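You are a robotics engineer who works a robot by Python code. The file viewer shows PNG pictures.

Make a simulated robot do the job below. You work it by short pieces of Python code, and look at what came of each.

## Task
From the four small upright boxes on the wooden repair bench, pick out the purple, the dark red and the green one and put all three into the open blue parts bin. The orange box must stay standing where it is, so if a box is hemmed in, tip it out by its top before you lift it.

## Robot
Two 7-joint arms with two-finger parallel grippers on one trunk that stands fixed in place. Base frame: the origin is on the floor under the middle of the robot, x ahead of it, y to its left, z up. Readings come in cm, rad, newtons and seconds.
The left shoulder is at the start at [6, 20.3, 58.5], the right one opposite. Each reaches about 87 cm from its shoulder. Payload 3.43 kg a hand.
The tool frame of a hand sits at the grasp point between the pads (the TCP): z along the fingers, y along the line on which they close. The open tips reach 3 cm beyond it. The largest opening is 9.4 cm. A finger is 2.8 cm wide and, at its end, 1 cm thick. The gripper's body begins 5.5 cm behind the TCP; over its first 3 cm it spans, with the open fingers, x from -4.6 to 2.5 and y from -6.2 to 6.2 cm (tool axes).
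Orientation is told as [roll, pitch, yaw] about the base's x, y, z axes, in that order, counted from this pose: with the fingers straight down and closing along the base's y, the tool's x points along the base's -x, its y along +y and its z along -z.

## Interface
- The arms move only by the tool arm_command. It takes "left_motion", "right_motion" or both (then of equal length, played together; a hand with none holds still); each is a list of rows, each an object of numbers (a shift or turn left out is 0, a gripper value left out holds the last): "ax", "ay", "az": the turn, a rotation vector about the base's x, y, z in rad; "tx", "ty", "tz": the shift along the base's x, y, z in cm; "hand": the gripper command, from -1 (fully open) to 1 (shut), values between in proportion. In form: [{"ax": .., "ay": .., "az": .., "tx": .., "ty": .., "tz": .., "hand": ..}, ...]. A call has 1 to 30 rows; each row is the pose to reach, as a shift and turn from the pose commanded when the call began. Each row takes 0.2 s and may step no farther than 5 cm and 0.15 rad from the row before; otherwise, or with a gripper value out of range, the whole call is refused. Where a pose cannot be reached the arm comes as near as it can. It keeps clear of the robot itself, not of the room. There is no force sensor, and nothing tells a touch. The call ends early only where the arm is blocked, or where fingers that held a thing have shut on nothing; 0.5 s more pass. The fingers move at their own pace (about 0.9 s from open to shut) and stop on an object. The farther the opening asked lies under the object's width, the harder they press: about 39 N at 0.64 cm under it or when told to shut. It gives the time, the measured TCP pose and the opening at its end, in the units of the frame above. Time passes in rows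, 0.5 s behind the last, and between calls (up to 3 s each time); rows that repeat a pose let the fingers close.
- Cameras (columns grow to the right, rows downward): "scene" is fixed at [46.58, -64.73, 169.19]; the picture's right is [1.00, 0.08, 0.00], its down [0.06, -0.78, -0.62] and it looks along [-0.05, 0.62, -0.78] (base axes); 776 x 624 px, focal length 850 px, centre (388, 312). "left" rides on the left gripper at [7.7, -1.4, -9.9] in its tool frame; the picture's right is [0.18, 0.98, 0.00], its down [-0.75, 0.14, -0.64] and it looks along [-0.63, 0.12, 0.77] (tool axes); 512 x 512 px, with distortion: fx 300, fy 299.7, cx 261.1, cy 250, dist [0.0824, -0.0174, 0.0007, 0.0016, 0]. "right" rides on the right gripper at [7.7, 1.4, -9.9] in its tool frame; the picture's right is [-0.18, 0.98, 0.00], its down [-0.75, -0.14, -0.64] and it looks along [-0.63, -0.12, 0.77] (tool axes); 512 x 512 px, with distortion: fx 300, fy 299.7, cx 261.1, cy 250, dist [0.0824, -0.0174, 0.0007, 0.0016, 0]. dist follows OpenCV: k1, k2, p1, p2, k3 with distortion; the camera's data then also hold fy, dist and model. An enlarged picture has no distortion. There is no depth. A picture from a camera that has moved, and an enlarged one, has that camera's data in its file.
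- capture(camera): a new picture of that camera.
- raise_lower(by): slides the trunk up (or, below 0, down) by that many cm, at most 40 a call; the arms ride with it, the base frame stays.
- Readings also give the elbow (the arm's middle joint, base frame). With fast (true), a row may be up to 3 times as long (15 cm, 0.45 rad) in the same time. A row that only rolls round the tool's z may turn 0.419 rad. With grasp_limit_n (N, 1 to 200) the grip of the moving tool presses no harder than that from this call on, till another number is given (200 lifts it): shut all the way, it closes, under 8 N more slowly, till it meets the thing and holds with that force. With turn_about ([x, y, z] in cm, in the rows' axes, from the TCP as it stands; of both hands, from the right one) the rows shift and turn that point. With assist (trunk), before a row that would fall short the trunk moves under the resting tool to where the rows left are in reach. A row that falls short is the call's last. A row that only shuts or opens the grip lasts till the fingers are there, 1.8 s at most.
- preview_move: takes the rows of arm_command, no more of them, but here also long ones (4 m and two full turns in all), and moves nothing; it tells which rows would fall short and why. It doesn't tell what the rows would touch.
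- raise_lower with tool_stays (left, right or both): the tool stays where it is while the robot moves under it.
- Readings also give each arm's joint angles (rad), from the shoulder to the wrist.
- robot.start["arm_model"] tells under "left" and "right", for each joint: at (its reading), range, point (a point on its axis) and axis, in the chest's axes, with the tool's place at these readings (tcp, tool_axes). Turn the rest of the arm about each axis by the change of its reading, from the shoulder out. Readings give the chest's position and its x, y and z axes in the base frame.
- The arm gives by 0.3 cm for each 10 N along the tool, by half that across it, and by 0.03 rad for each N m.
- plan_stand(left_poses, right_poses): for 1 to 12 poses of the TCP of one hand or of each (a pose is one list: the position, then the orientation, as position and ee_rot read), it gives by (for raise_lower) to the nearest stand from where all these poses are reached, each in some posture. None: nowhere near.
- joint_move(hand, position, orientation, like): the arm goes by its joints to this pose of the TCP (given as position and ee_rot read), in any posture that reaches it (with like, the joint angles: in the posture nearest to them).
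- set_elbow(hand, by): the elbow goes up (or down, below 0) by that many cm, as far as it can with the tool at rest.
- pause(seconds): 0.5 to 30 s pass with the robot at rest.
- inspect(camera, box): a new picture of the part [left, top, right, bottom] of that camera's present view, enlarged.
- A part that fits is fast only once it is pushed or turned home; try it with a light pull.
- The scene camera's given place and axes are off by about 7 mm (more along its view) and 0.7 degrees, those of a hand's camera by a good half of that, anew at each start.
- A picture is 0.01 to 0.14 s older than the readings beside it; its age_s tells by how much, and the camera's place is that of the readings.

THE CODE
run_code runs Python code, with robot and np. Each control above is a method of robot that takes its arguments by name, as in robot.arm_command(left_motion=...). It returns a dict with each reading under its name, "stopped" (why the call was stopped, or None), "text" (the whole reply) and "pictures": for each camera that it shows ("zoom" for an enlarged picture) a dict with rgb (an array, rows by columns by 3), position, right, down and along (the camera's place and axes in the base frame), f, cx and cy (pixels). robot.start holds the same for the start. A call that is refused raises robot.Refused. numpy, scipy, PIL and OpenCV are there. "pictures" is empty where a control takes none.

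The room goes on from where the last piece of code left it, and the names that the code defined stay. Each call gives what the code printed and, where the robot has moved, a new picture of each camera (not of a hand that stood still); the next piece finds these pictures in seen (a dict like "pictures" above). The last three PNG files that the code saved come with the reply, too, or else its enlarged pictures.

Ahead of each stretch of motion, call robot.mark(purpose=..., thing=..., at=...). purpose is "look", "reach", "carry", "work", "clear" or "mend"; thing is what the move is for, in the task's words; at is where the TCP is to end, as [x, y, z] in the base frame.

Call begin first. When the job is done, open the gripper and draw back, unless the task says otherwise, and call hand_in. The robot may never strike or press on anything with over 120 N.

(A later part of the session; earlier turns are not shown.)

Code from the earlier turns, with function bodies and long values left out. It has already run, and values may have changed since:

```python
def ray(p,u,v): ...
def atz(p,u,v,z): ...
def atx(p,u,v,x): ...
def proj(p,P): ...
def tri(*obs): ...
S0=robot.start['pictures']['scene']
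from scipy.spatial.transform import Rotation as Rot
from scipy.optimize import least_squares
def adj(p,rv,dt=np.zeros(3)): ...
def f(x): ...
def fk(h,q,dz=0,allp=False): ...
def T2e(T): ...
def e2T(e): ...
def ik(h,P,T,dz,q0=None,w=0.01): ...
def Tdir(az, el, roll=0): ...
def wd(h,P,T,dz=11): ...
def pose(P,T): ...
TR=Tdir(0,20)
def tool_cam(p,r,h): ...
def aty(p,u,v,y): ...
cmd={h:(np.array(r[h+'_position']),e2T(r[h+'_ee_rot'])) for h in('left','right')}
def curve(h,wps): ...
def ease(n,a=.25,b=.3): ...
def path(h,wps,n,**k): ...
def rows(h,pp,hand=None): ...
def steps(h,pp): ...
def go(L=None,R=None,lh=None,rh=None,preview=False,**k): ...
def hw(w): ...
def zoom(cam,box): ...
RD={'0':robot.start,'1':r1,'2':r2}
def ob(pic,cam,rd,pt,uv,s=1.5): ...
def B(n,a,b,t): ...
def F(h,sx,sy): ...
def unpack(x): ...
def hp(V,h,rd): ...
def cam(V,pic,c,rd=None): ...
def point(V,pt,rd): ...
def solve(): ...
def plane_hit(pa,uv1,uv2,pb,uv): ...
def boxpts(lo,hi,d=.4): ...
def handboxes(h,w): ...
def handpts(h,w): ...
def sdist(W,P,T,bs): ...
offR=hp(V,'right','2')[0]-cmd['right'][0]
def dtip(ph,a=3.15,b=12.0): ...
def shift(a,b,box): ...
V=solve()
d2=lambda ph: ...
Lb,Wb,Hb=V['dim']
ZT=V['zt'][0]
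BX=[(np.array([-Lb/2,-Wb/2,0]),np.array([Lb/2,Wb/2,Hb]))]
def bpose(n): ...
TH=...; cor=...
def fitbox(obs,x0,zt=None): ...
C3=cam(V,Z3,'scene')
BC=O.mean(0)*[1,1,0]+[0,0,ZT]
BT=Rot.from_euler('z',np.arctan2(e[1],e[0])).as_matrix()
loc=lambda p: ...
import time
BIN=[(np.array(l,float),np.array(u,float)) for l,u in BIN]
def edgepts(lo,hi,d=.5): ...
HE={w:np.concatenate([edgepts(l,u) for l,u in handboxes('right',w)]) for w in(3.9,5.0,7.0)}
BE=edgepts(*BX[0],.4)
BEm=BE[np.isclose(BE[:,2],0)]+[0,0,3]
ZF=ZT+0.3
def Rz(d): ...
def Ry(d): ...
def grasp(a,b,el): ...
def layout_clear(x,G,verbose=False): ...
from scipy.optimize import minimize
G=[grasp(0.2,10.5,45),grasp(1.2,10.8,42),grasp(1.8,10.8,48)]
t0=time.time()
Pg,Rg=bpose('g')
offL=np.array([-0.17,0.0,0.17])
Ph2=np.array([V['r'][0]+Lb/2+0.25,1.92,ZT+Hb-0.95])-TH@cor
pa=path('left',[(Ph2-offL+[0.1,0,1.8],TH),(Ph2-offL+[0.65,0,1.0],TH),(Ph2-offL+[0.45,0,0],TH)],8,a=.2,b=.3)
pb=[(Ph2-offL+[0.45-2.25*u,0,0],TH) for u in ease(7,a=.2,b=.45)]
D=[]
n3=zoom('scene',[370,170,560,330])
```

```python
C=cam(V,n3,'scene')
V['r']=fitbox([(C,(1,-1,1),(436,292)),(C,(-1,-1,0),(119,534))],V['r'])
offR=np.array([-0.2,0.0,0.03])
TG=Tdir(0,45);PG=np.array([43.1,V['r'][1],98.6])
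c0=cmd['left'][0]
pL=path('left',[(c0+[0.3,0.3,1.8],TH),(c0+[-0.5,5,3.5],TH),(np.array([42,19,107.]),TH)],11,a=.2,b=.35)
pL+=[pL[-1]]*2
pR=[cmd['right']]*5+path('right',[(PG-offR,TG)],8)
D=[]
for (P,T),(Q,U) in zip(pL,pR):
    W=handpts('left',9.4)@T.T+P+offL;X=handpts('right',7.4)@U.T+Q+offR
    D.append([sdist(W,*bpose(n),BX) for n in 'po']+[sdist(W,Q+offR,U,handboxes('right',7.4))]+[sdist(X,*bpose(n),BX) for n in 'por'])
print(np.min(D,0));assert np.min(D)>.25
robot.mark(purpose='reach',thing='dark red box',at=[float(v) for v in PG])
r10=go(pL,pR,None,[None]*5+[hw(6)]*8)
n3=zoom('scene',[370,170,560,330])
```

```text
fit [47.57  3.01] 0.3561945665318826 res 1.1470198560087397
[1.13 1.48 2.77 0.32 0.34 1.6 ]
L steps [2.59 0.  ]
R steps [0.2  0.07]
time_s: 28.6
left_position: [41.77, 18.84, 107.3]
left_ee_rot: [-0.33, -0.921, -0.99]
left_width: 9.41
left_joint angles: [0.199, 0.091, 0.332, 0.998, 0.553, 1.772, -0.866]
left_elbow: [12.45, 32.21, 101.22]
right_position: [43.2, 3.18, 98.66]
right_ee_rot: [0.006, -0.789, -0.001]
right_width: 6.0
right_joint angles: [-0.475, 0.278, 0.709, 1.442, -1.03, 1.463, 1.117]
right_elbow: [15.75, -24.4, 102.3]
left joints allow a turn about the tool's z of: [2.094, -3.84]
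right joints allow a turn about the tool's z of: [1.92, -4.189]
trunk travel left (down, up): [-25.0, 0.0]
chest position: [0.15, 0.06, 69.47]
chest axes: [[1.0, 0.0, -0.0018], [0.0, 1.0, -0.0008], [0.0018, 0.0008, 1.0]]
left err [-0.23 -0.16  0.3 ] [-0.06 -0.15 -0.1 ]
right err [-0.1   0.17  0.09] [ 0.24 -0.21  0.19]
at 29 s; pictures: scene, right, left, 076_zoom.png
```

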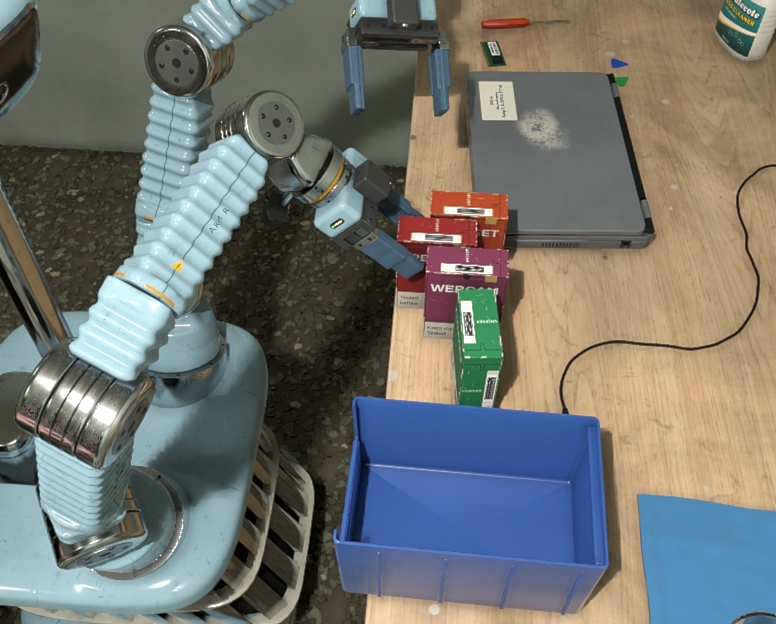

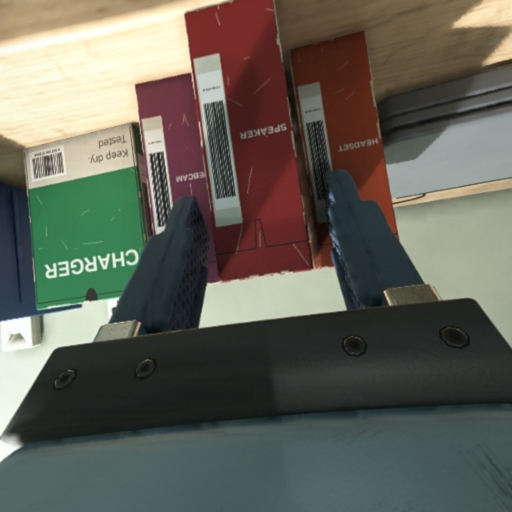

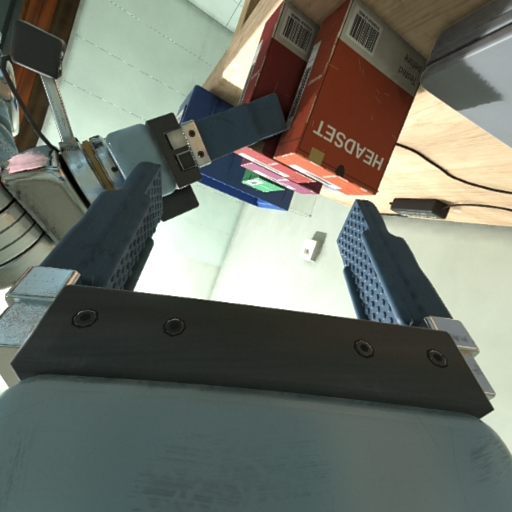

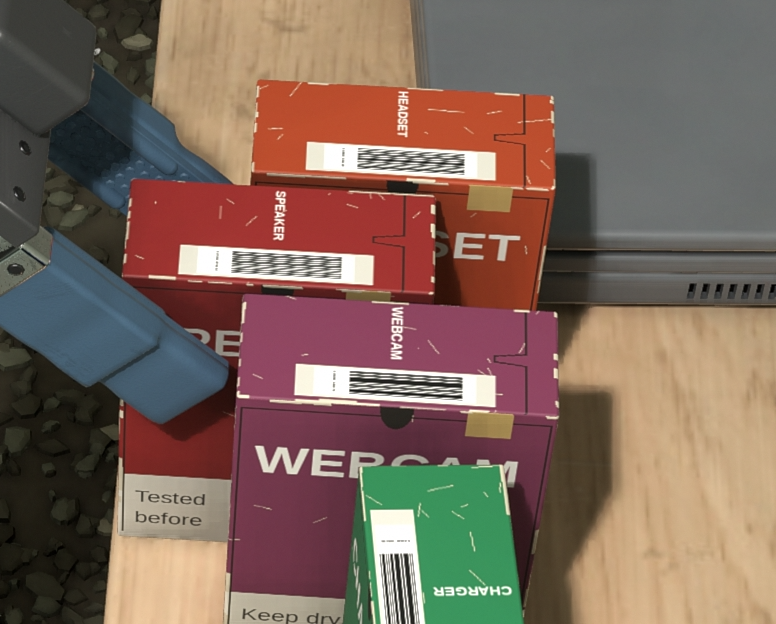

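```python
C=cam(V,n3,'scene')
V['r']=fitbox([(C,(1,-1,1),(435,292)),(C,(-1,-1,0),(118,534)),(C,(1,1,1),(436,196)),(C,(-1,1,1),(131,180)),(C,(-1,-1,1),(123,277))],V['r'])
RD['10']=r10;Cr=cam(V,seen['right'],'right','10')
xr=fitbox([(Cr,(-1,-1,1),(220,281)),(Cr,(-1,1,1),(313,269)),(Cr,(-1,-1,0),(186,13))],V['r'])
c0=cmd['right'][0]+[0,-0.1,0]
piv=np.array([V['r'][0]-Lb/2,c0[1],ZT])-np.array([-0.1,0,0.05])
pR=[(c0,TG)]*6+[(piv+Ry(-20*u)@(c0-piv),Ry(-20*u)@TG) for u in ease(9)]
robot.mark(purpose='work',thing='dark red box',at=[float(v) for v in pR[-1][0]])
r11=go(None,pR,None,1,grasp_limit_n=28)
n3=zoom('scene',[340,170,560,330]);n2=zoom('left',[160,0,400,240])
```

```text
fit [47.55  2.98] 0.29251191505230467 res 1.2701422946123273
fit [47.78  1.95] -13.581608123372432 res 5.543393235140911
R steps [0.53 0.05]
time_s: 32.0
left_position: [41.77, 18.83, 107.31]
left_ee_rot: [-0.33, -0.921, -0.99]
left_width: 9.41
left_joint angles: [0.197, 0.091, 0.332, 0.998, 0.552, 1.772, -0.866]
left_elbow: [12.88, 32.06, 100.96]
right_position: [39.59, 2.94, 98.12]
right_ee_rot: [0.006, -1.14, -0.001]
right_width: 4.29
right_joint angles: [-0.51, 0.101, 0.703, 1.82, -1.3, 1.281, 1.429]
right_elbow: [10.33, -26.99, 102.92]
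right joints allow a turn about the tool's z of: [1.571, -4.363]
trunk travel left (down, up): [-25.0, 0.0]
chest position: [0.13, 0.06, 69.47]
chest axes: [[1.0, 0.0, -0.0015], [0.0, 1.0, -0.0008], [0.0015, 0.0008, 1.0]]
right err [-0.11  0.03  0.15] [ 0.14 -0.32  0.25]
at 32 s; pictures: scene, right, 079_zoom.png, 080_zoom.png
```

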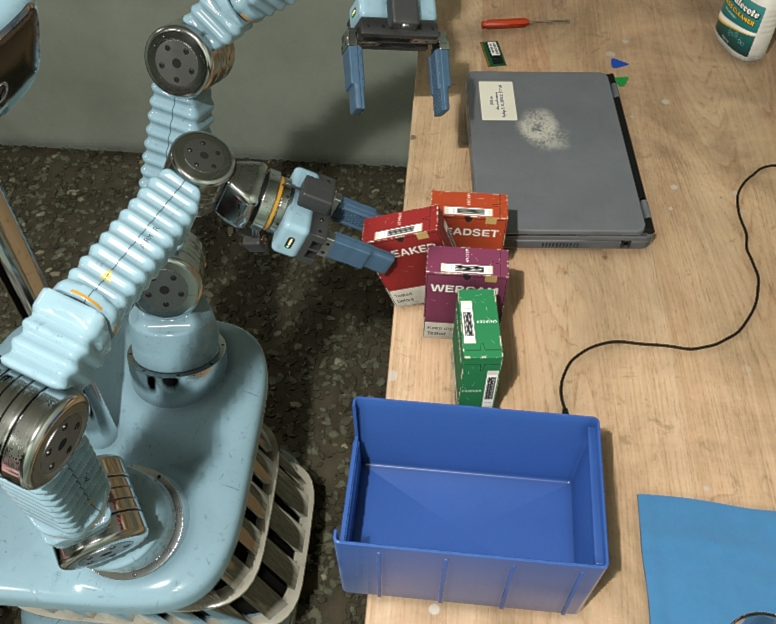

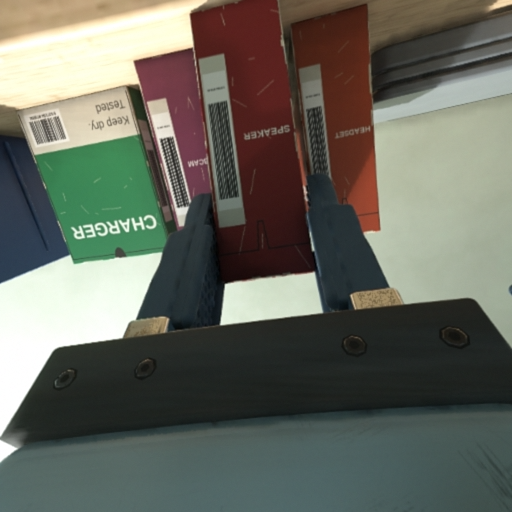

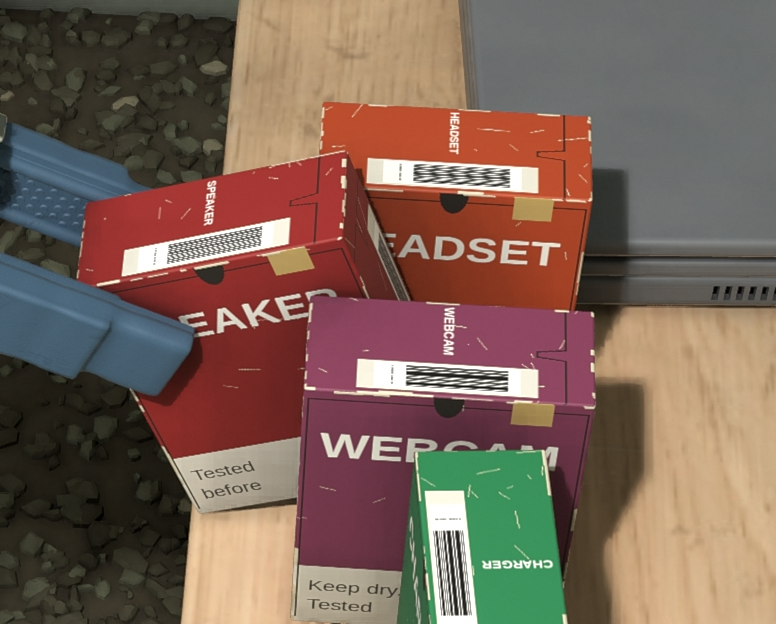

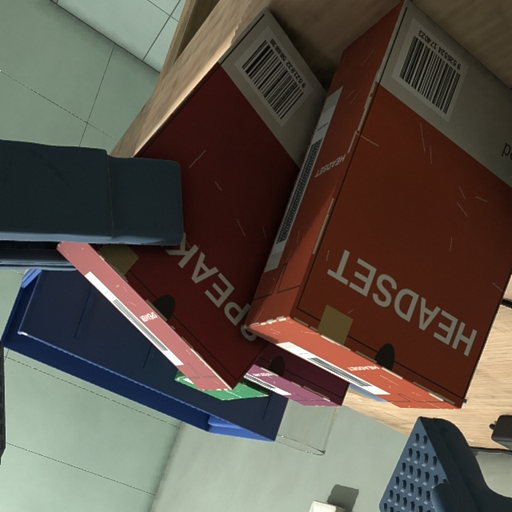

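```python
H11=seen['right']
c0,T1=cmd['right']
robot.mark(purpose='carry',thing='dark red box',at=[float(v) for v in c0+[0,0,2]])
r12=go(None,path('right',[(c0+[0,0,2.0],T1)],4,a=.5,b=.3),None,1,grasp_limit_n=34)
print('slip px',shift(H11,seen['right'],(205,40,285,230)))
n3=zoom('scene',[340,170,560,330]);n1=zoom('right',[130,0,430,300])
```

```text
R steps [0.75 0.  ]
time_s: 33.1
left_position: [41.77, 18.82, 107.32]
left_ee_rot: [-0.329, -0.921, -0.993]
left_width: 9.41
left_joint angles: [0.197, 0.091, 0.332, 0.998, 0.552, 1.772, -0.866]
left_elbow: [12.88, 32.06, 100.96]
right_position: [39.54, 2.96, 99.94]
right_ee_rot: [0.001, -1.136, 0.003]
right_width: 4.27
right_joint angles: [-0.522, 0.115, 0.71, 1.749, -1.286, 1.318, 1.374]
right_elbow: [10.41, -27.05, 103.12]
right joints allow a turn about the tool's z of: [1.571, -4.363]
trunk travel left (down, up): [-25.0, 0.0]
chest position: [0.13, 0.05, 69.47]
chest axes: [[1.0, 0.0, -0.0016], [0.0, 1.0, -0.0008], [0.0016, 0.0008, 1.0]]
right err [-0.16  0.05 -0.03] [ 0.02 -0.09  0.22]
slip px [-0.  0.]
at 33 s; pictures: scene, right, 083_zoom.png, 084_zoom.png
```

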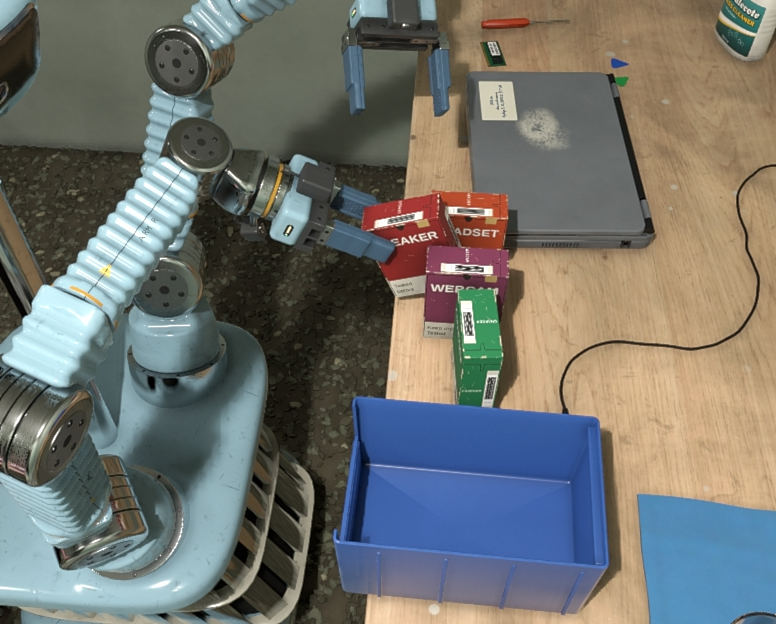

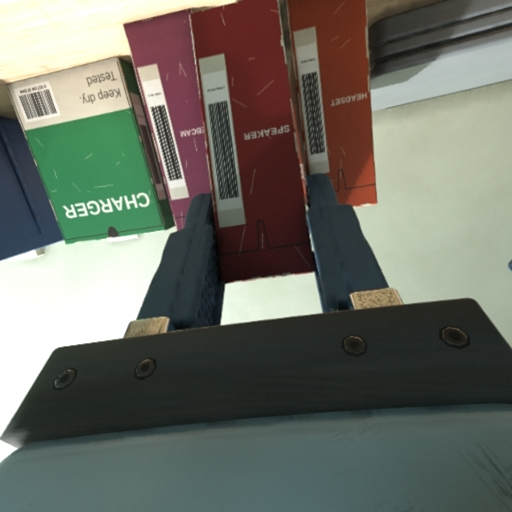

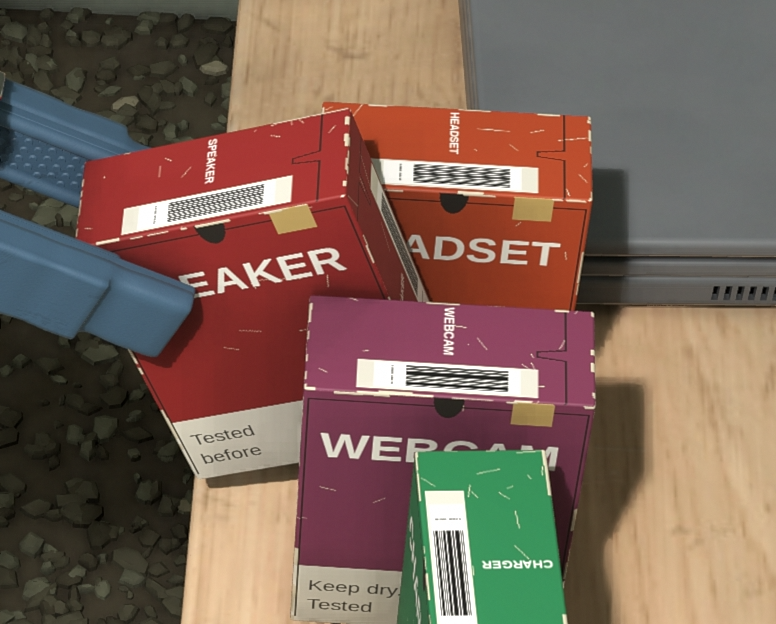

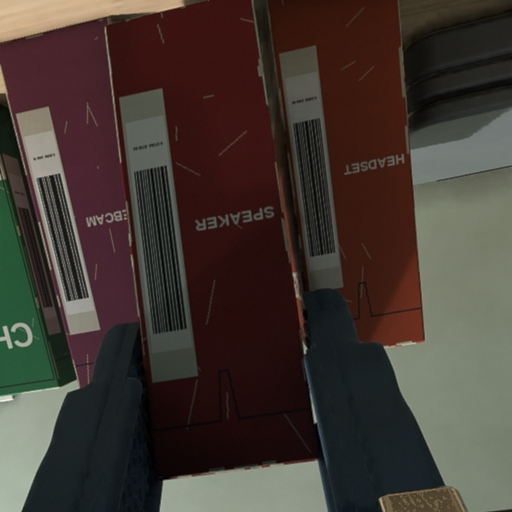

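```python
def inhand(obs,rd,g0,T0g):
    P,T=hp(V,'right',rd)
    def f(x):
        Tg=Rot.from_rotvec(x[3:]).as_matrix()@T0g;R=T@Tg.T;O=P-R@x[:3]
        return np.r_[np.concatenate([proj(C,O+R@[k[0]*Lb/2,k[1]*Wb/2,k[2]*Hb])[0]-uv for C,k,uv in obs]),x[[3,5]]*200]
    s=least_squares(f,np.r_[g0,0,0,0]);print('grasp',s.x[:3],np.degrees(s.x[3:]),abs(s.fun).max())
    return s.x[:3],Rot.from_rotvec(s.x[3:]).as_matrix()@T0g
RD['12']=r12;C=cam(V,n3,'scene');Cr=cam(V,n1,'right','12')
Gr=inhand([(C,(-1,1,1),(88,160)),(C,(1,1,1),(350,108)),(C,(1,-1,1),(347,196)),(C,(-1,-1,0),(195,477)),(Cr,(-1,-1,1),(163,479)),(Cr,(-1,1,1),(317,460)),(Cr,(-1,-1,0),(105,24))],'12',*grasp(.1,10.5,45))
G=[Gr,grasp(1.5,10.8,44),grasp(1.5,10.8,50)]
s=minimize(lambda y:np.log(np.exp(-6*layout_clear(y*np.tile([1,1,10],3),G)).sum()),np.array([57.1,-31.1,-14,52.5,-25.5,-1,46.4,-29.9,-8])/np.tile([1,1,10],3),method='BFGS',options=dict(maxiter=40,eps=1e-2))
LAY=s.x*np.tile([1,1,10],3);layout_clear(LAY,G,True)
offR=np.array([-0.15,0.03,0.03])
def held(Gx,P,yaw,tilt=0):
    R=Rz(yaw)@Ry(-tilt);return np.array(P)+R@Gx[0]-offR,R@Gx[1]
def check(pp,Gx,w,others):
    for P,T in pp:
        P=P+offR;X=handpts('right',w)@T.T+P;o=['hand',round(float(sdist(X,BC,BT,BIN)),2)]+[round(float(sdist(X,*p,BX)),2) for p in others]
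        if Gx is not None:
            R=T@Gx[1].T;W=boxpts(*BX[0])@R.T+P-R@Gx[0]
            o+=['box',round(float(sdist(W,BC,BT,BIN)),2)]+[round(float(sdist(W,*p,BX)),2) for p in others]+['z',round(float(W[:,2].min()),2)]
        print(P,round(wd('right',P,T),1),*o)
c0,T1=cmd['right']
wps=[(c0+[-1.3,0,5.5],T1),(c0+[-2.0,-0.1,9.5],T1),(np.array([38.2,-3,111.6]),T1),(np.array([44,-19,112.2]),Rz(-4)@T1),(np.array([48.5,-27.3,110.5]),Rz(-8)@Ry(5)@T1),held(Gr,[55.6,-29.9,93.5],-12,4),held(Gr,[LAY[0]-.15,LAY[1]+.1,ZF+1.0],LAY[2])]
pR=path('right',wps,28,a=.25,b=.35)
check(pR,Gr,4.3,[bpose(n) for n in 'opg'])
_=go(None,pR,preview=True)
```

```text
grasp [-4.48  0.01 10.54] [-0.37 -0.75  0.32] 5.804069570684931
[ 57.11 -31.13 -14.13] [0.72 0.66] 54.8
[ 52.16 -25.49  -1.19] [2.65 0.6  0.7  0.73] 52.5
[ 46.38 -29.9   -8.72] [0.72 0.74 1.72 6.25 0.76 0.7 ] 52.0
[ 39.43   2.94 100.44] 48.2 hand 19.06 3.86 3.84 9.04 box 21.06 0.58 0.37 6.43 z 90.48
[ 39.22   2.94 101.24] 48.8 hand 19.24 4.23 4.21 9.28 box 21.06 0.58 0.37 6.45 z 91.28
[ 38.94   2.94 102.4 ] 49.7 hand 19.48 4.94 4.93 9.74 box 21.07 0.58 0.38 6.48 z 92.44
[ 38.58   2.94 103.93] 50.9 hand 19.63 5.91 5.89 10.5 box 21.08 0.58 0.39 6.51 z 93.97
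[ 38.18   2.94 105.84] 52.4 hand 19.99 7.09 7.07 11.52 box 21.1 0.58 0.4 6.55 z 95.88
[ 37.68   2.9  108.39] 54.5 hand 20.56 8.95 8.94 12.91 box 21.07 0.76 0.54 6.71 z 98.43
[ 37.58   2.41 110.11] 55.8 hand 20.63 10.24 10.23 13.68 box 20.61 2.32 2.01 6.83 z 100.15
[ 37.78  -0.23 111.16] 55.7 hand 18.61 11.22 10.9 13.46 box 17.99 4.78 2.93 5.32 z 101.2
[ 38.08  -3.18 111.65] 55.3 hand 16.26 12.43 11.12 13.38 box 15.08 7.48 3.3 4.45 z 101.69
[ 38.56  -5.66 111.82] 54.8 hand 14.34 13.62 10.99 13.28 box 12.64 9.78 3.34 4.44 z 101.86
[ 39.28  -8.15 111.96] 54.6 hand 12.57 15.05 10.87 12.74 box 10.18 12.16 4.32 4.36 z 102.0
[ 40.19 -10.64 112.07] 54.5 hand 11.06 16.71 11.24 12.31 box 7.73 14.58 6.2 4.25 z 102.11
[ 41.22 -13.12 112.15] 54.5 hand 9.93 18.57 12.15 11.88 box 5.34 16.99 8.39 4.06 z 102.19
[ 42.31 -15.57 112.2 ] 54.6 hand 9.33 20.58 13.5 11.43 box 3.15 19.4 10.68 3.83 z 102.25
[ 43.4  -17.98 112.23] 54.8 hand 9.25 22.69 15.18 11.0 box 1.86 21.83 13.07 3.99 z 102.27
[ 44.51 -20.43 112.18] 55.1 hand 9.37 24.91 17.11 10.87 box 1.81 24.31 15.53 5.33 z 102.21
[ 45.81 -23.14 111.87] 55.7 hand 8.85 26.82 19.27 11.26 box 1.58 27.02 18.21 7.41 z 101.84
[ 47.13 -25.59 111.32] 56.4 hand 7.74 28.43 20.89 12.05 box 3.19 29.47 20.64 9.57 z 101.2
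[ 48.27 -27.19 110.6 ] 57.0 hand 6.86 29.39 21.58 12.65 box 3.72 31.07 22.23 11.1 z 100.38
[ 49.03 -27.85 109.15] 57.1 hand 5.86 29.38 21.33 12.33 box 2.6 31.68 22.84 11.71 z 98.83
[ 49.59 -28.24 106.92] 56.6 hand 4.54 29.02 20.71 11.7 box 2.53 31.99 23.15 12.02 z 96.49
[ 50.12 -28.57 104.83] 56.1 hand 3.14 28.77 20.25 11.06 box 2.46 32.26 23.41 12.28 z 94.34
[ 50.69 -28.91 103.3 ] 55.9 hand 2.42 28.75 20.12 10.88 box 2.08 32.57 23.72 12.6 z 92.79
[ 51.26 -29.24 102.16] 55.7 hand 1.91 28.68 20.15 10.38 box 1.71 32.87 24.03 12.93 z 91.63
[ 51.78 -29.51 101.26] 55.6 hand 1.53 28.6 20.19 10.08 box 1.41 33.13 24.29 13.23 z 90.73
[ 52.2  -29.71 100.6 ] 55.6 hand 1.32 28.57 20.1 9.91 box 1.18 33.34 24.49 13.47 z 90.06
[ 52.48 -29.85 100.17] 55.5 hand 1.17 28.56 20.04 9.83 box 0.98 33.48 24.63 13.64 z 89.63
[ 52.62 -29.92  99.95] 55.5 hand 1.1 28.56 20.01 9.81 box 0.87 33.55 24.7 13.73 z 89.42
R steps [3.02 0.06]
every row is in reach
at 33 s; pictures: scene
```

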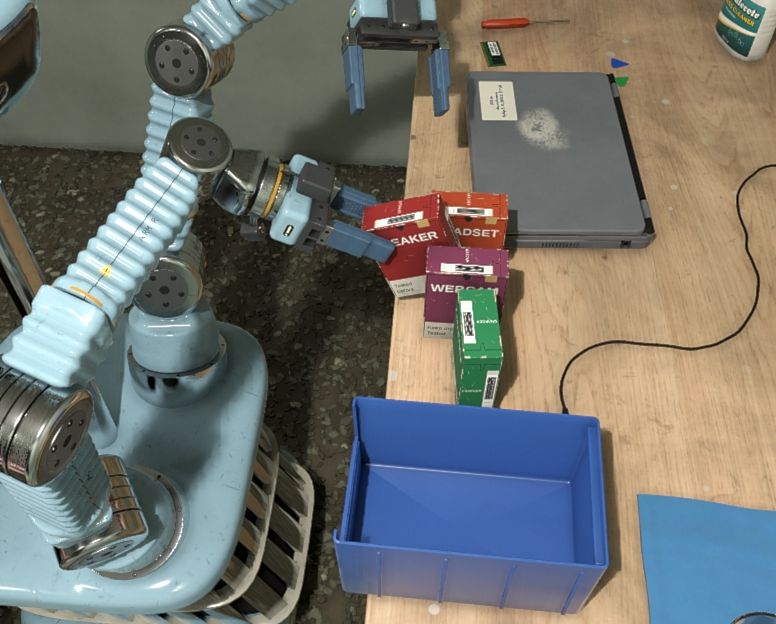

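```python
wps[0]=(c0+[-1.3,0.08,5.5],T1);wps[1]=(c0+[-2.0,0.05,9.7],T1)
pR=path('right',wps,28,a=.25,b=.35)
robot.mark(purpose='carry',thing='dark red box',at=[float(v) for v in held(Gr,[LAY[0],LAY[1],ZF],LAY[2])[0]])
r13=go(None,pR)
print('slip px',shift(H11,seen['right'] if False else r13['pictures'].get('right',robot.capture(camera='right')['pictures']['right']),(205,40,285,230)))
n3=zoom('scene',[320,360,630,624])
```

```text
R steps [3.13 0.06]
time_s: 39.4
left_position: [41.93, 18.86, 107.23]
left_ee_rot: [-0.329, -0.92, -0.993]
left_width: 9.41
left_joint angles: [0.197, 0.091, 0.332, 0.998, 0.552, 1.772, -0.866]
left_elbow: [12.48, 31.78, 100.91]
right_position: [52.65, -30.0, 100.02]
right_ee_rot: [-0.013, -0.802, -0.233]
right_width: 4.27
right_joint angles: [-0.164, -0.01, 0.129, 1.381, -0.703, 1.134, 0.473]
right_elbow: [9.16, -31.27, 101.83]
right joints allow a turn about the tool's z of: [2.443, -3.316]
trunk travel left (down, up): [-25.0, 0.0]
chest position: [0.15, 0.0, 69.47]
chest axes: [[1.0, 0.0, -0.0018], [0.0, 1.0, 0.0], [0.0018, 0.0, 1.0]]
right err [-0.12 -0.05  0.1 ] [-0.19 -0.16 -0.07]
slip px [ 0.01 -0.4 ]
at 39 s; pictures: scene, right, 090_zoom.png
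```

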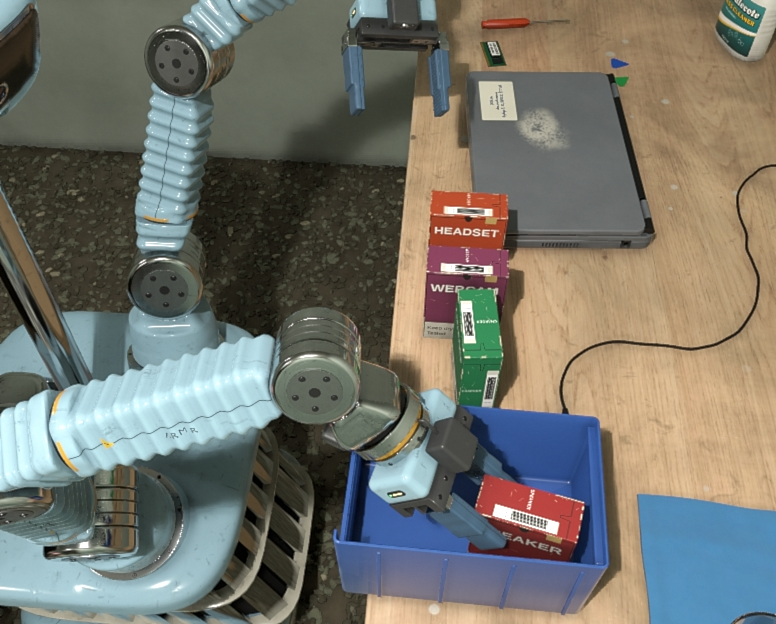

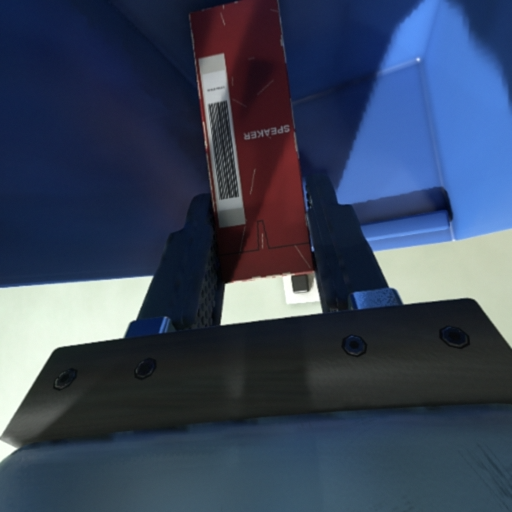

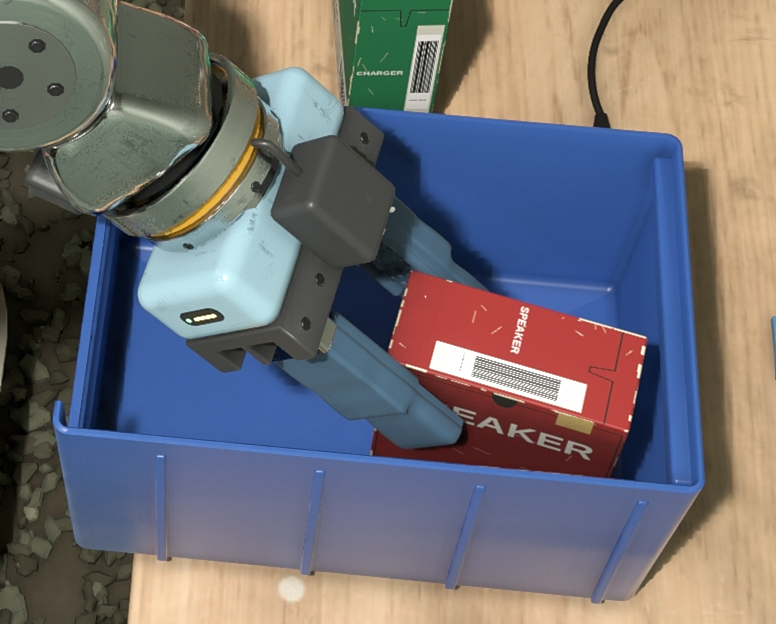

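```python
RD['13']=r13
print('floor corner',tri((cam(V,seen['right'],'right','13'),418,60),(C3,611,289)))
fin=held(Gr,[LAY[0],LAY[1]+.05,ZF-0.08],LAY[2])
pR=path('right',[fin],4,a=.3,b=.6)+[fin]*2
r14=go(None,pR,None,[None]*5+[hw(5.3)])
Pg,Rg=bpose('g');azg=np.degrees(V['g'][2])
PGg=Pg+Rg@grasp(1.7,10.8,44)[0];TGg=Tdir(86,43)
redp=(np.array([LAY[0],LAY[1],ZF]),Rz(LAY[2]))
c0,T1=cmd['right']
wps=[(c0+[-2.6,0.7,4.2],T1),(np.array([48.8,-24,105.3]),Tdir(18,43)),(np.array([50.3,-18,105.0]),Tdir(52,40)),(np.array([52.3,-14.2,102.3]),Tdir(76,40)),(PGg-offR,TGg)]
pR=path('right',wps,22,a=.2,b=.3)
check(pR[:5],None,5.3,[redp,bpose('g')]);check(pR[5:],None,8,[redp,bpose('g'),bpose('p')])
_=go(None,pR,preview=True)
n3=zoom('scene',[320,360,630,624])
```

```text
floor corner (array([ 62.87, -21.68,  88.7 ]), [np.float64(0.07677625919526283), np.float64(0.07677625919526983)])
R steps [0.45 0.  ]
time_s: 40.9
left_position: [41.93, 18.86, 107.23]
left_ee_rot: [-0.329, -0.92, -0.993]
left_width: 9.41
left_joint angles: [0.197, 0.091, 0.332, 0.998, 0.552, 1.772, -0.866]
left_elbow: [12.48, 31.78, 100.91]
right_position: [52.86, -30.0, 98.84]
right_ee_rot: [-0.013, -0.804, -0.233]
right_width: 5.29
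right_joint angles: [-0.155, -0.021, 0.12, 1.424, -0.707, 1.098, 0.483]
right_elbow: [8.89, -31.19, 102.11]
right joints allow a turn about the tool's z of: [2.443, -3.491]
trunk travel left (down, up): [-25.0, 0.0]
chest position: [0.14, 0.0, 69.47]
chest axes: [[1.0, 0.0, -0.0017], [0.0, 1.0, -0.0001], [0.0017, 0.0001, 1.0]]
right err [-0.06  0.   -0.  ] [-0.22 -0.27 -0.07]
[ 52.34 -29.91  99.58] 55.1 hand 0.63 0.66 9.8
[ 51.44 -29.74 101.04] 55.7 hand 0.78 0.65 10.29
[ 50.37 -29.41 102.76] 56.5 hand 1.31 0.84 10.84
[ 49.81 -28.81 103.62] 56.9 hand 2.07 1.56 10.49
[ 49.34 -27.87 104.31] 57.1 hand 3.18 2.3 9.94
[ 48.99 -26.73 104.83] 57.3 hand 1.56 2.55 7.51 18.3
[ 48.76 -25.51 105.17] 57.5 hand 1.63 2.67 6.48 17.18
[ 48.66 -24.32 105.32] 57.8 hand 1.8 2.66 5.68 15.89
[ 48.69 -23.2  105.32] 58.1 hand 2.2 2.59 5.07 14.68
[ 48.87 -22.07 105.3 ] 58.3 hand 2.95 3.15 4.64 13.53
[ 49.16 -20.92 105.25] 58.7 hand 3.06 4.36 4.32 12.43
[ 49.52 -19.77 105.18] 59.3 hand 1.95 5.36 3.95 11.4
[ 49.91 -18.66 105.1 ] 59.9 hand 1.64 6.34 3.72 10.47
[ 50.3  -17.58 104.96] 60.8 hand 1.85 7.28 3.57 9.63
[ 50.83 -16.55 104.51] 61.6 hand 2.62 7.19 3.15 8.76
[ 51.44 -15.54 103.75] 62.3 hand 2.97 6.71 2.03 7.85
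[ 51.93 -14.66 102.88] 62.9 hand 3.21 5.05 1.4 7.06
[ 52.24 -13.94 102.01] 63.2 hand 3.23 3.81 1.46 6.47
[ 52.45 -13.37 100.92] 63.4 hand 2.3 2.76 1.42 6.08
[ 52.59 -12.96  99.91] 63.4 hand 1.78 1.92 1.43 5.89
[ 52.67 -12.7   99.23] 63.4 hand 1.62 1.37 1.44 5.77
[ 52.7  -12.58  98.92] 63.4 hand 1.55 1.15 1.45 5.72
R steps [2.05 0.15]
every row is in reach
at 41 s; pictures: scene, right, 094_zoom.png
```

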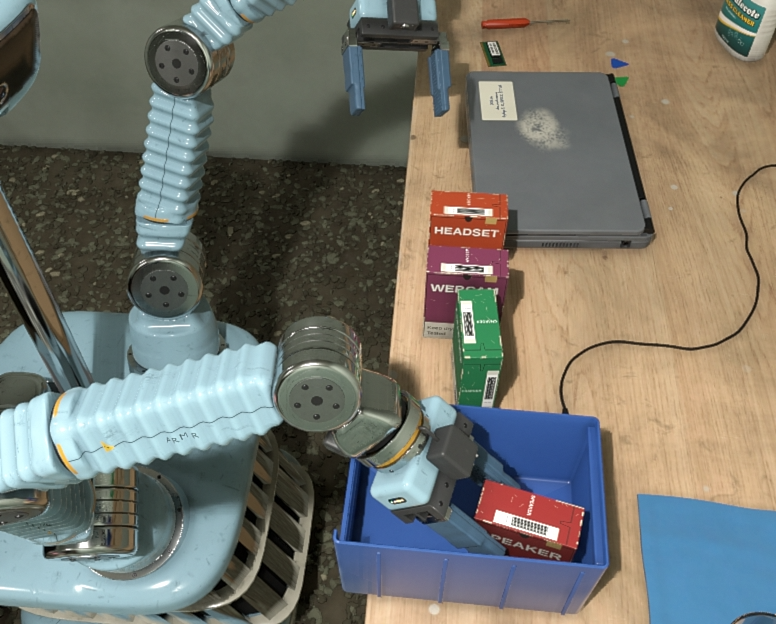

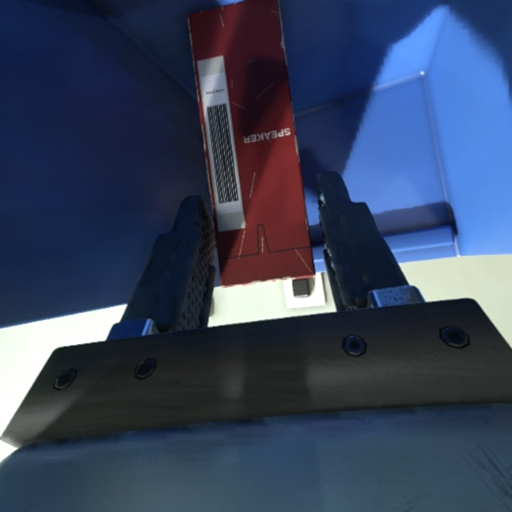

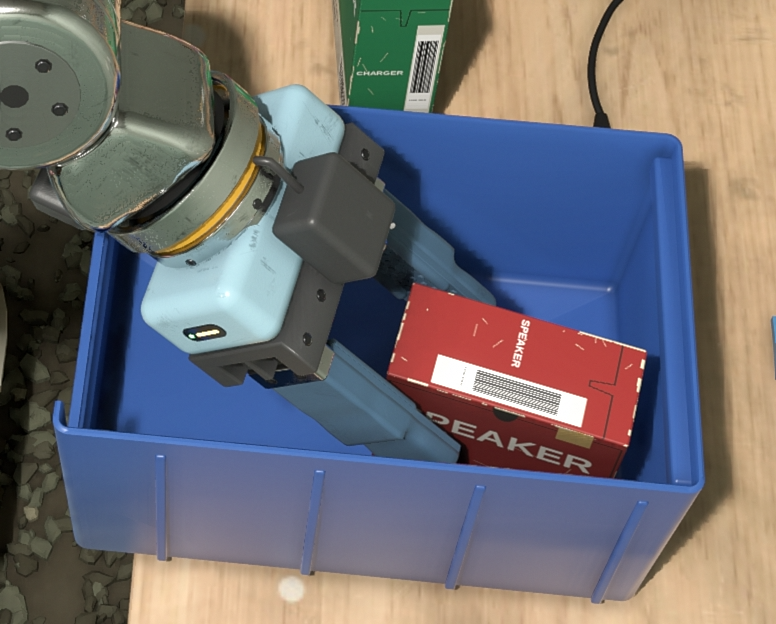

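```python
CS=cam(V,S0,'scene');P,T=hp(V,'left','0')
cc=np.array([T.T@(aty(CS,u/2,v/2,18.8)-P) for u,v in[(510,280),(485,287),(510,253),(538,290),(510,310)]]);print(cc)
assert abs(cc[0]-[8.5,-1.5,-10.9]).max()<1.0
C=cam(V,n3,'scene')
xr=fitbox([(C,(-1,1,1),(415,284)),(C,(1,1,1),(647,350)),(C,(1,-1,1),(628,447)),(C,(-1,-1,1),(388,371))],[LAY[0],LAY[1],np.radians(LAY[2])],ZF)
redp=(np.array([xr[0],xr[1],ZF]),Rz(np.degrees(xr[2])))
pR=path('right',wps,23,a=.2,b=.3)
robot.mark(purpose='reach',thing='green box',at=[float(v) for v in PGg])
r15=go(None,pR,None,[None]*6+[hw(8)]*17)
n3=zoom('scene',[380,260,600,480])
```

```text
[[  8.4   -1.53 -11.12]
 [ 10.11  -1.53 -10.43]
 [  8.14  -1.53 -13.32]
 [  6.68  -1.53 -10.42]
 [  8.71  -1.53  -8.61]]
fit [ 57.   -30.98] -14.175785273416947 res 2.0207691329303543
R steps [2.   0.14]
time_s: 45.8
left_position: [41.93, 18.88, 107.23]
left_ee_rot: [-0.329, -0.92, -0.993]
left_width: 9.41
left_joint angles: [0.199, 0.089, 0.332, 1.0, 0.553, 1.772, -0.866]
left_elbow: [12.48, 31.78, 100.91]
right_position: [52.7, -12.65, 99.21]
right_ee_rot: [-0.002, -0.824, 1.498]
right_width: 7.97
right_joint angles: [-0.105, 0.421, 0.138, 0.819, 0.393, 1.723, -1.189]
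right_elbow: [23.21, -28.69, 98.53]
right joints allow a turn about the tool's z of: [4.363, -1.92]
trunk travel left (down, up): [-25.0, 0.0]
chest position: [0.1, 0.1, 69.37]
chest axes: [[1.0, 0.0, -0.0022], [0.0, 1.0, -0.0002], [0.0022, 0.0002, 1.0]]
right err [-0.15 -0.04  0.32] [ 0.21 -0.09 -0.25]
at 46 s; pictures: scene, right, 097_zoom.png
```

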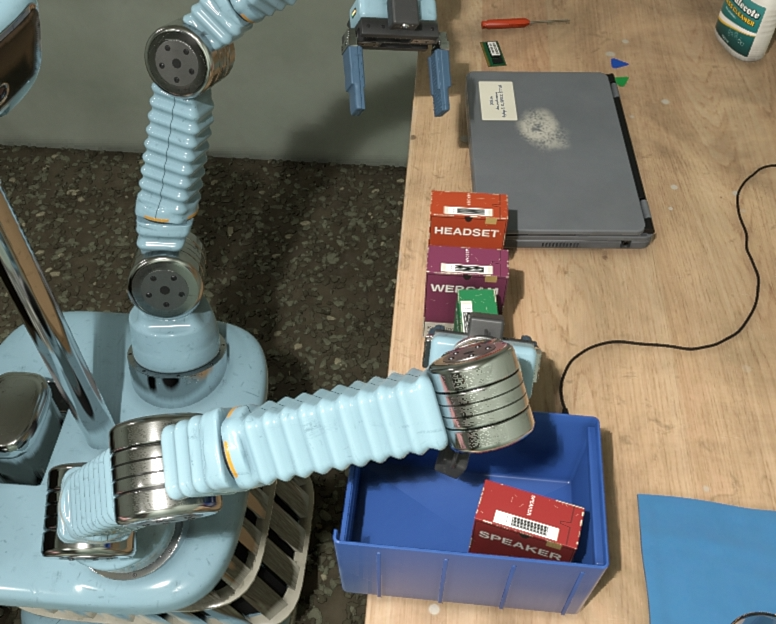

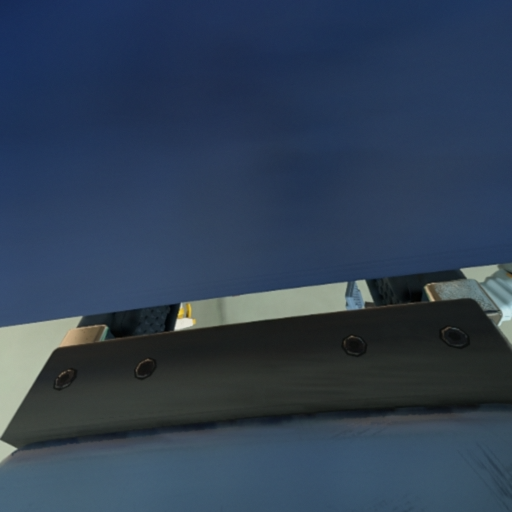

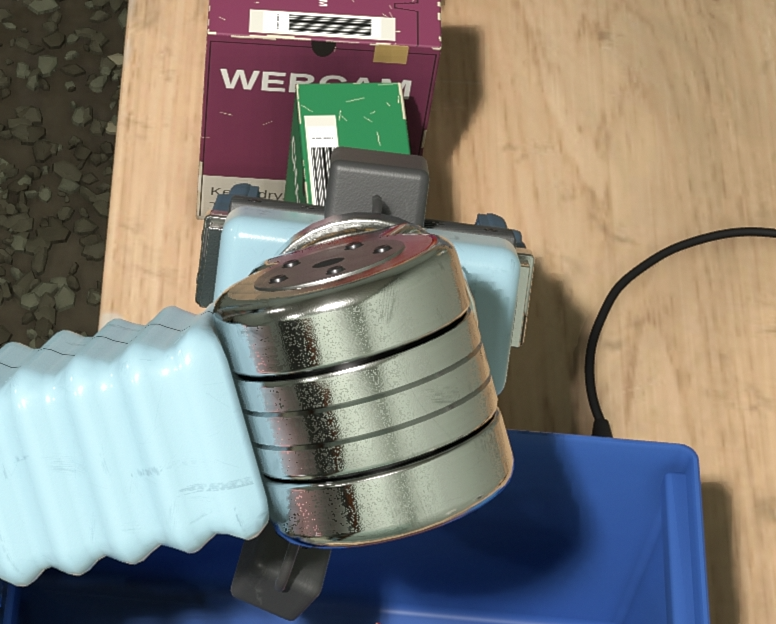

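```python
Gg=grasp(1.7,11.0,43)
c0,T1=cmd['right']
wps=[(c0+[-0.5,-0.1,3.3],Tdir(77,41)),(c0+[-2.3,-0.3,8],Tdir(55,37)),(np.array([48.3,-14.0,113.0]),Tdir(25,31))]
pR=path('right',wps,13,a=.3,b=.25)
check(pR,Gg,4.3,[redp,bpose('p')])
rr=go(None,pR,preview=True)
```

```text
[ 52.64 -12.6   99.48] 63.4 hand 1.84 1.48 5.79 box 5.91 13.58 1.83 z 88.47
[ 52.48 -12.63 100.65] 63.4 hand 2.47 2.58 5.67 box 5.79 13.44 1.68 z 89.62
[ 52.22 -12.68 102.17] 63.3 hand 3.08 4.1 5.65 box 5.65 13.29 1.51 z 91.12
[ 51.77 -12.73 103.7 ] 62.8 hand 3.42 6.1 6.03 box 5.54 13.18 1.38 z 92.62
[ 51.25 -12.78 104.97] 62.1 hand 3.27 8.17 6.64 box 5.49 13.15 1.36 z 93.87
[ 50.72 -12.83 106.15] 61.4 hand 2.98 10.25 7.23 box 5.46 13.19 1.47 z 95.04
[ 50.22 -12.92 107.4 ] 60.9 hand 3.76 11.45 7.81 box 5.45 13.27 1.71 z 96.28
[ 49.75 -13.06 108.67] 60.5 hand 4.76 12.56 8.6 box 5.42 13.33 2.13 z 97.54
[ 49.28 -13.26 109.92] 60.3 hand 5.78 13.8 9.55 box 5.35 13.34 2.73 z 98.79
[ 48.83 -13.51 111.16] 60.1 hand 6.95 14.99 10.63 box 5.23 13.3 3.83 z 100.03
[ 48.46 -13.75 112.16] 60.1 hand 7.99 15.46 11.58 box 5.08 13.2 5.04 z 101.04
[ 48.24 -13.91 112.78] 60.1 hand 8.63 15.64 12.19 box 5.03 13.15 5.87 z 101.67
[ 48.15 -13.97 113.03] 60.1 hand 8.89 15.72 12.44 box 5.03 13.13 6.22 z 101.92
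R steps [1.59 0.11]
every row is in reach
at 46 s; pictures: scene
```

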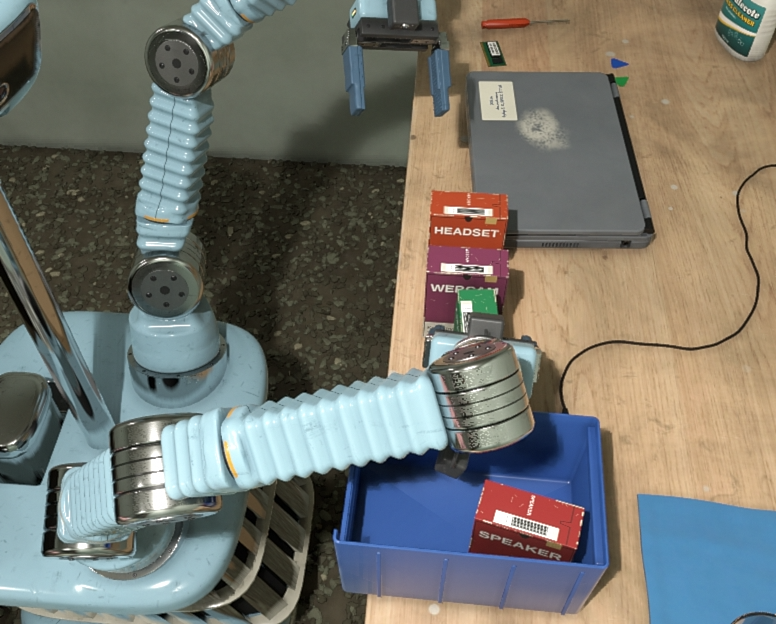

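```python
robot.mark(purpose='reach',thing='green box',at=[float(v) for v in PGg])
r16=go(None,[cmd['right']],None,1,grasp_limit_n=30)
assert 3.5<r16['right_width']<4.6
robot.mark(purpose='carry',thing='green box',at=[48.3,-14.0,113.0])
r16=go(None,pR)
n3=zoom('scene',[380,230,600,450]);n1=zoom('right',[100,0,430,330])
```

```text
R steps [0. 0.]
time_s: 47.5
left_position: [41.92, 18.89, 107.23]
left_ee_rot: [-0.329, -0.92, -0.993]
left_width: 9.41
left_joint angles: [0.199, 0.089, 0.332, 1.0, 0.553, 1.772, -0.866]
left_elbow: [12.48, 31.78, 100.91]
right_position: [52.7, -12.67, 99.23]
right_ee_rot: [0.0, -0.823, 1.498]
right_width: 4.32
right_joint angles: [-0.103, 0.422, 0.14, 0.815, 0.394, 1.726, -1.187]
right_elbow: [23.26, -28.3, 98.33]
right joints allow a turn about the tool's z of: [4.363, -1.92]
trunk travel left (down, up): [-25.0, 0.0]
chest position: [0.09, 0.1, 69.37]
chest axes: [[1.0, 0.0, -0.0021], [0.0, 1.0, -0.0003], [0.0021, 0.0003, 1.0]]
right err [-0.15 -0.06  0.34] [ 0.15 -0.01 -0.17]
R steps [1.59 0.11]
time_s: 50.5
left_position: [41.94, 18.88, 107.22]
left_ee_rot: [-0.329, -0.92, -0.993]
left_width: 9.41
left_joint angles: [0.197, 0.091, 0.332, 0.998, 0.552, 1.772, -0.866]
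left_elbow: [12.48, 31.78, 100.91]
right_position: [48.29, -14.06, 113.14]
right_ee_rot: [0.004, -1.029, 0.434]
right_width: 4.31
right_joint angles: [-0.457, 0.031, 0.138, 1.08, -0.332, 1.171, -0.03]
right_elbow: [10.02, -29.61, 102.37]
right joints allow a turn about the tool's z of: [2.967, -2.967]
trunk travel left (down, up): [-25.0, 0.0]
chest position: [0.07, 0.1, 69.37]
chest axes: [[1.0, 0.0, -0.0017], [0.0, 1.0, -0.0003], [0.0017, 0.0003, 1.0]]
right err [-0.01 -0.06  0.14] [0.09 0.09 0.06]
at 51 s; pictures: scene, right, 103_zoom.png, 104_zoom.png
```

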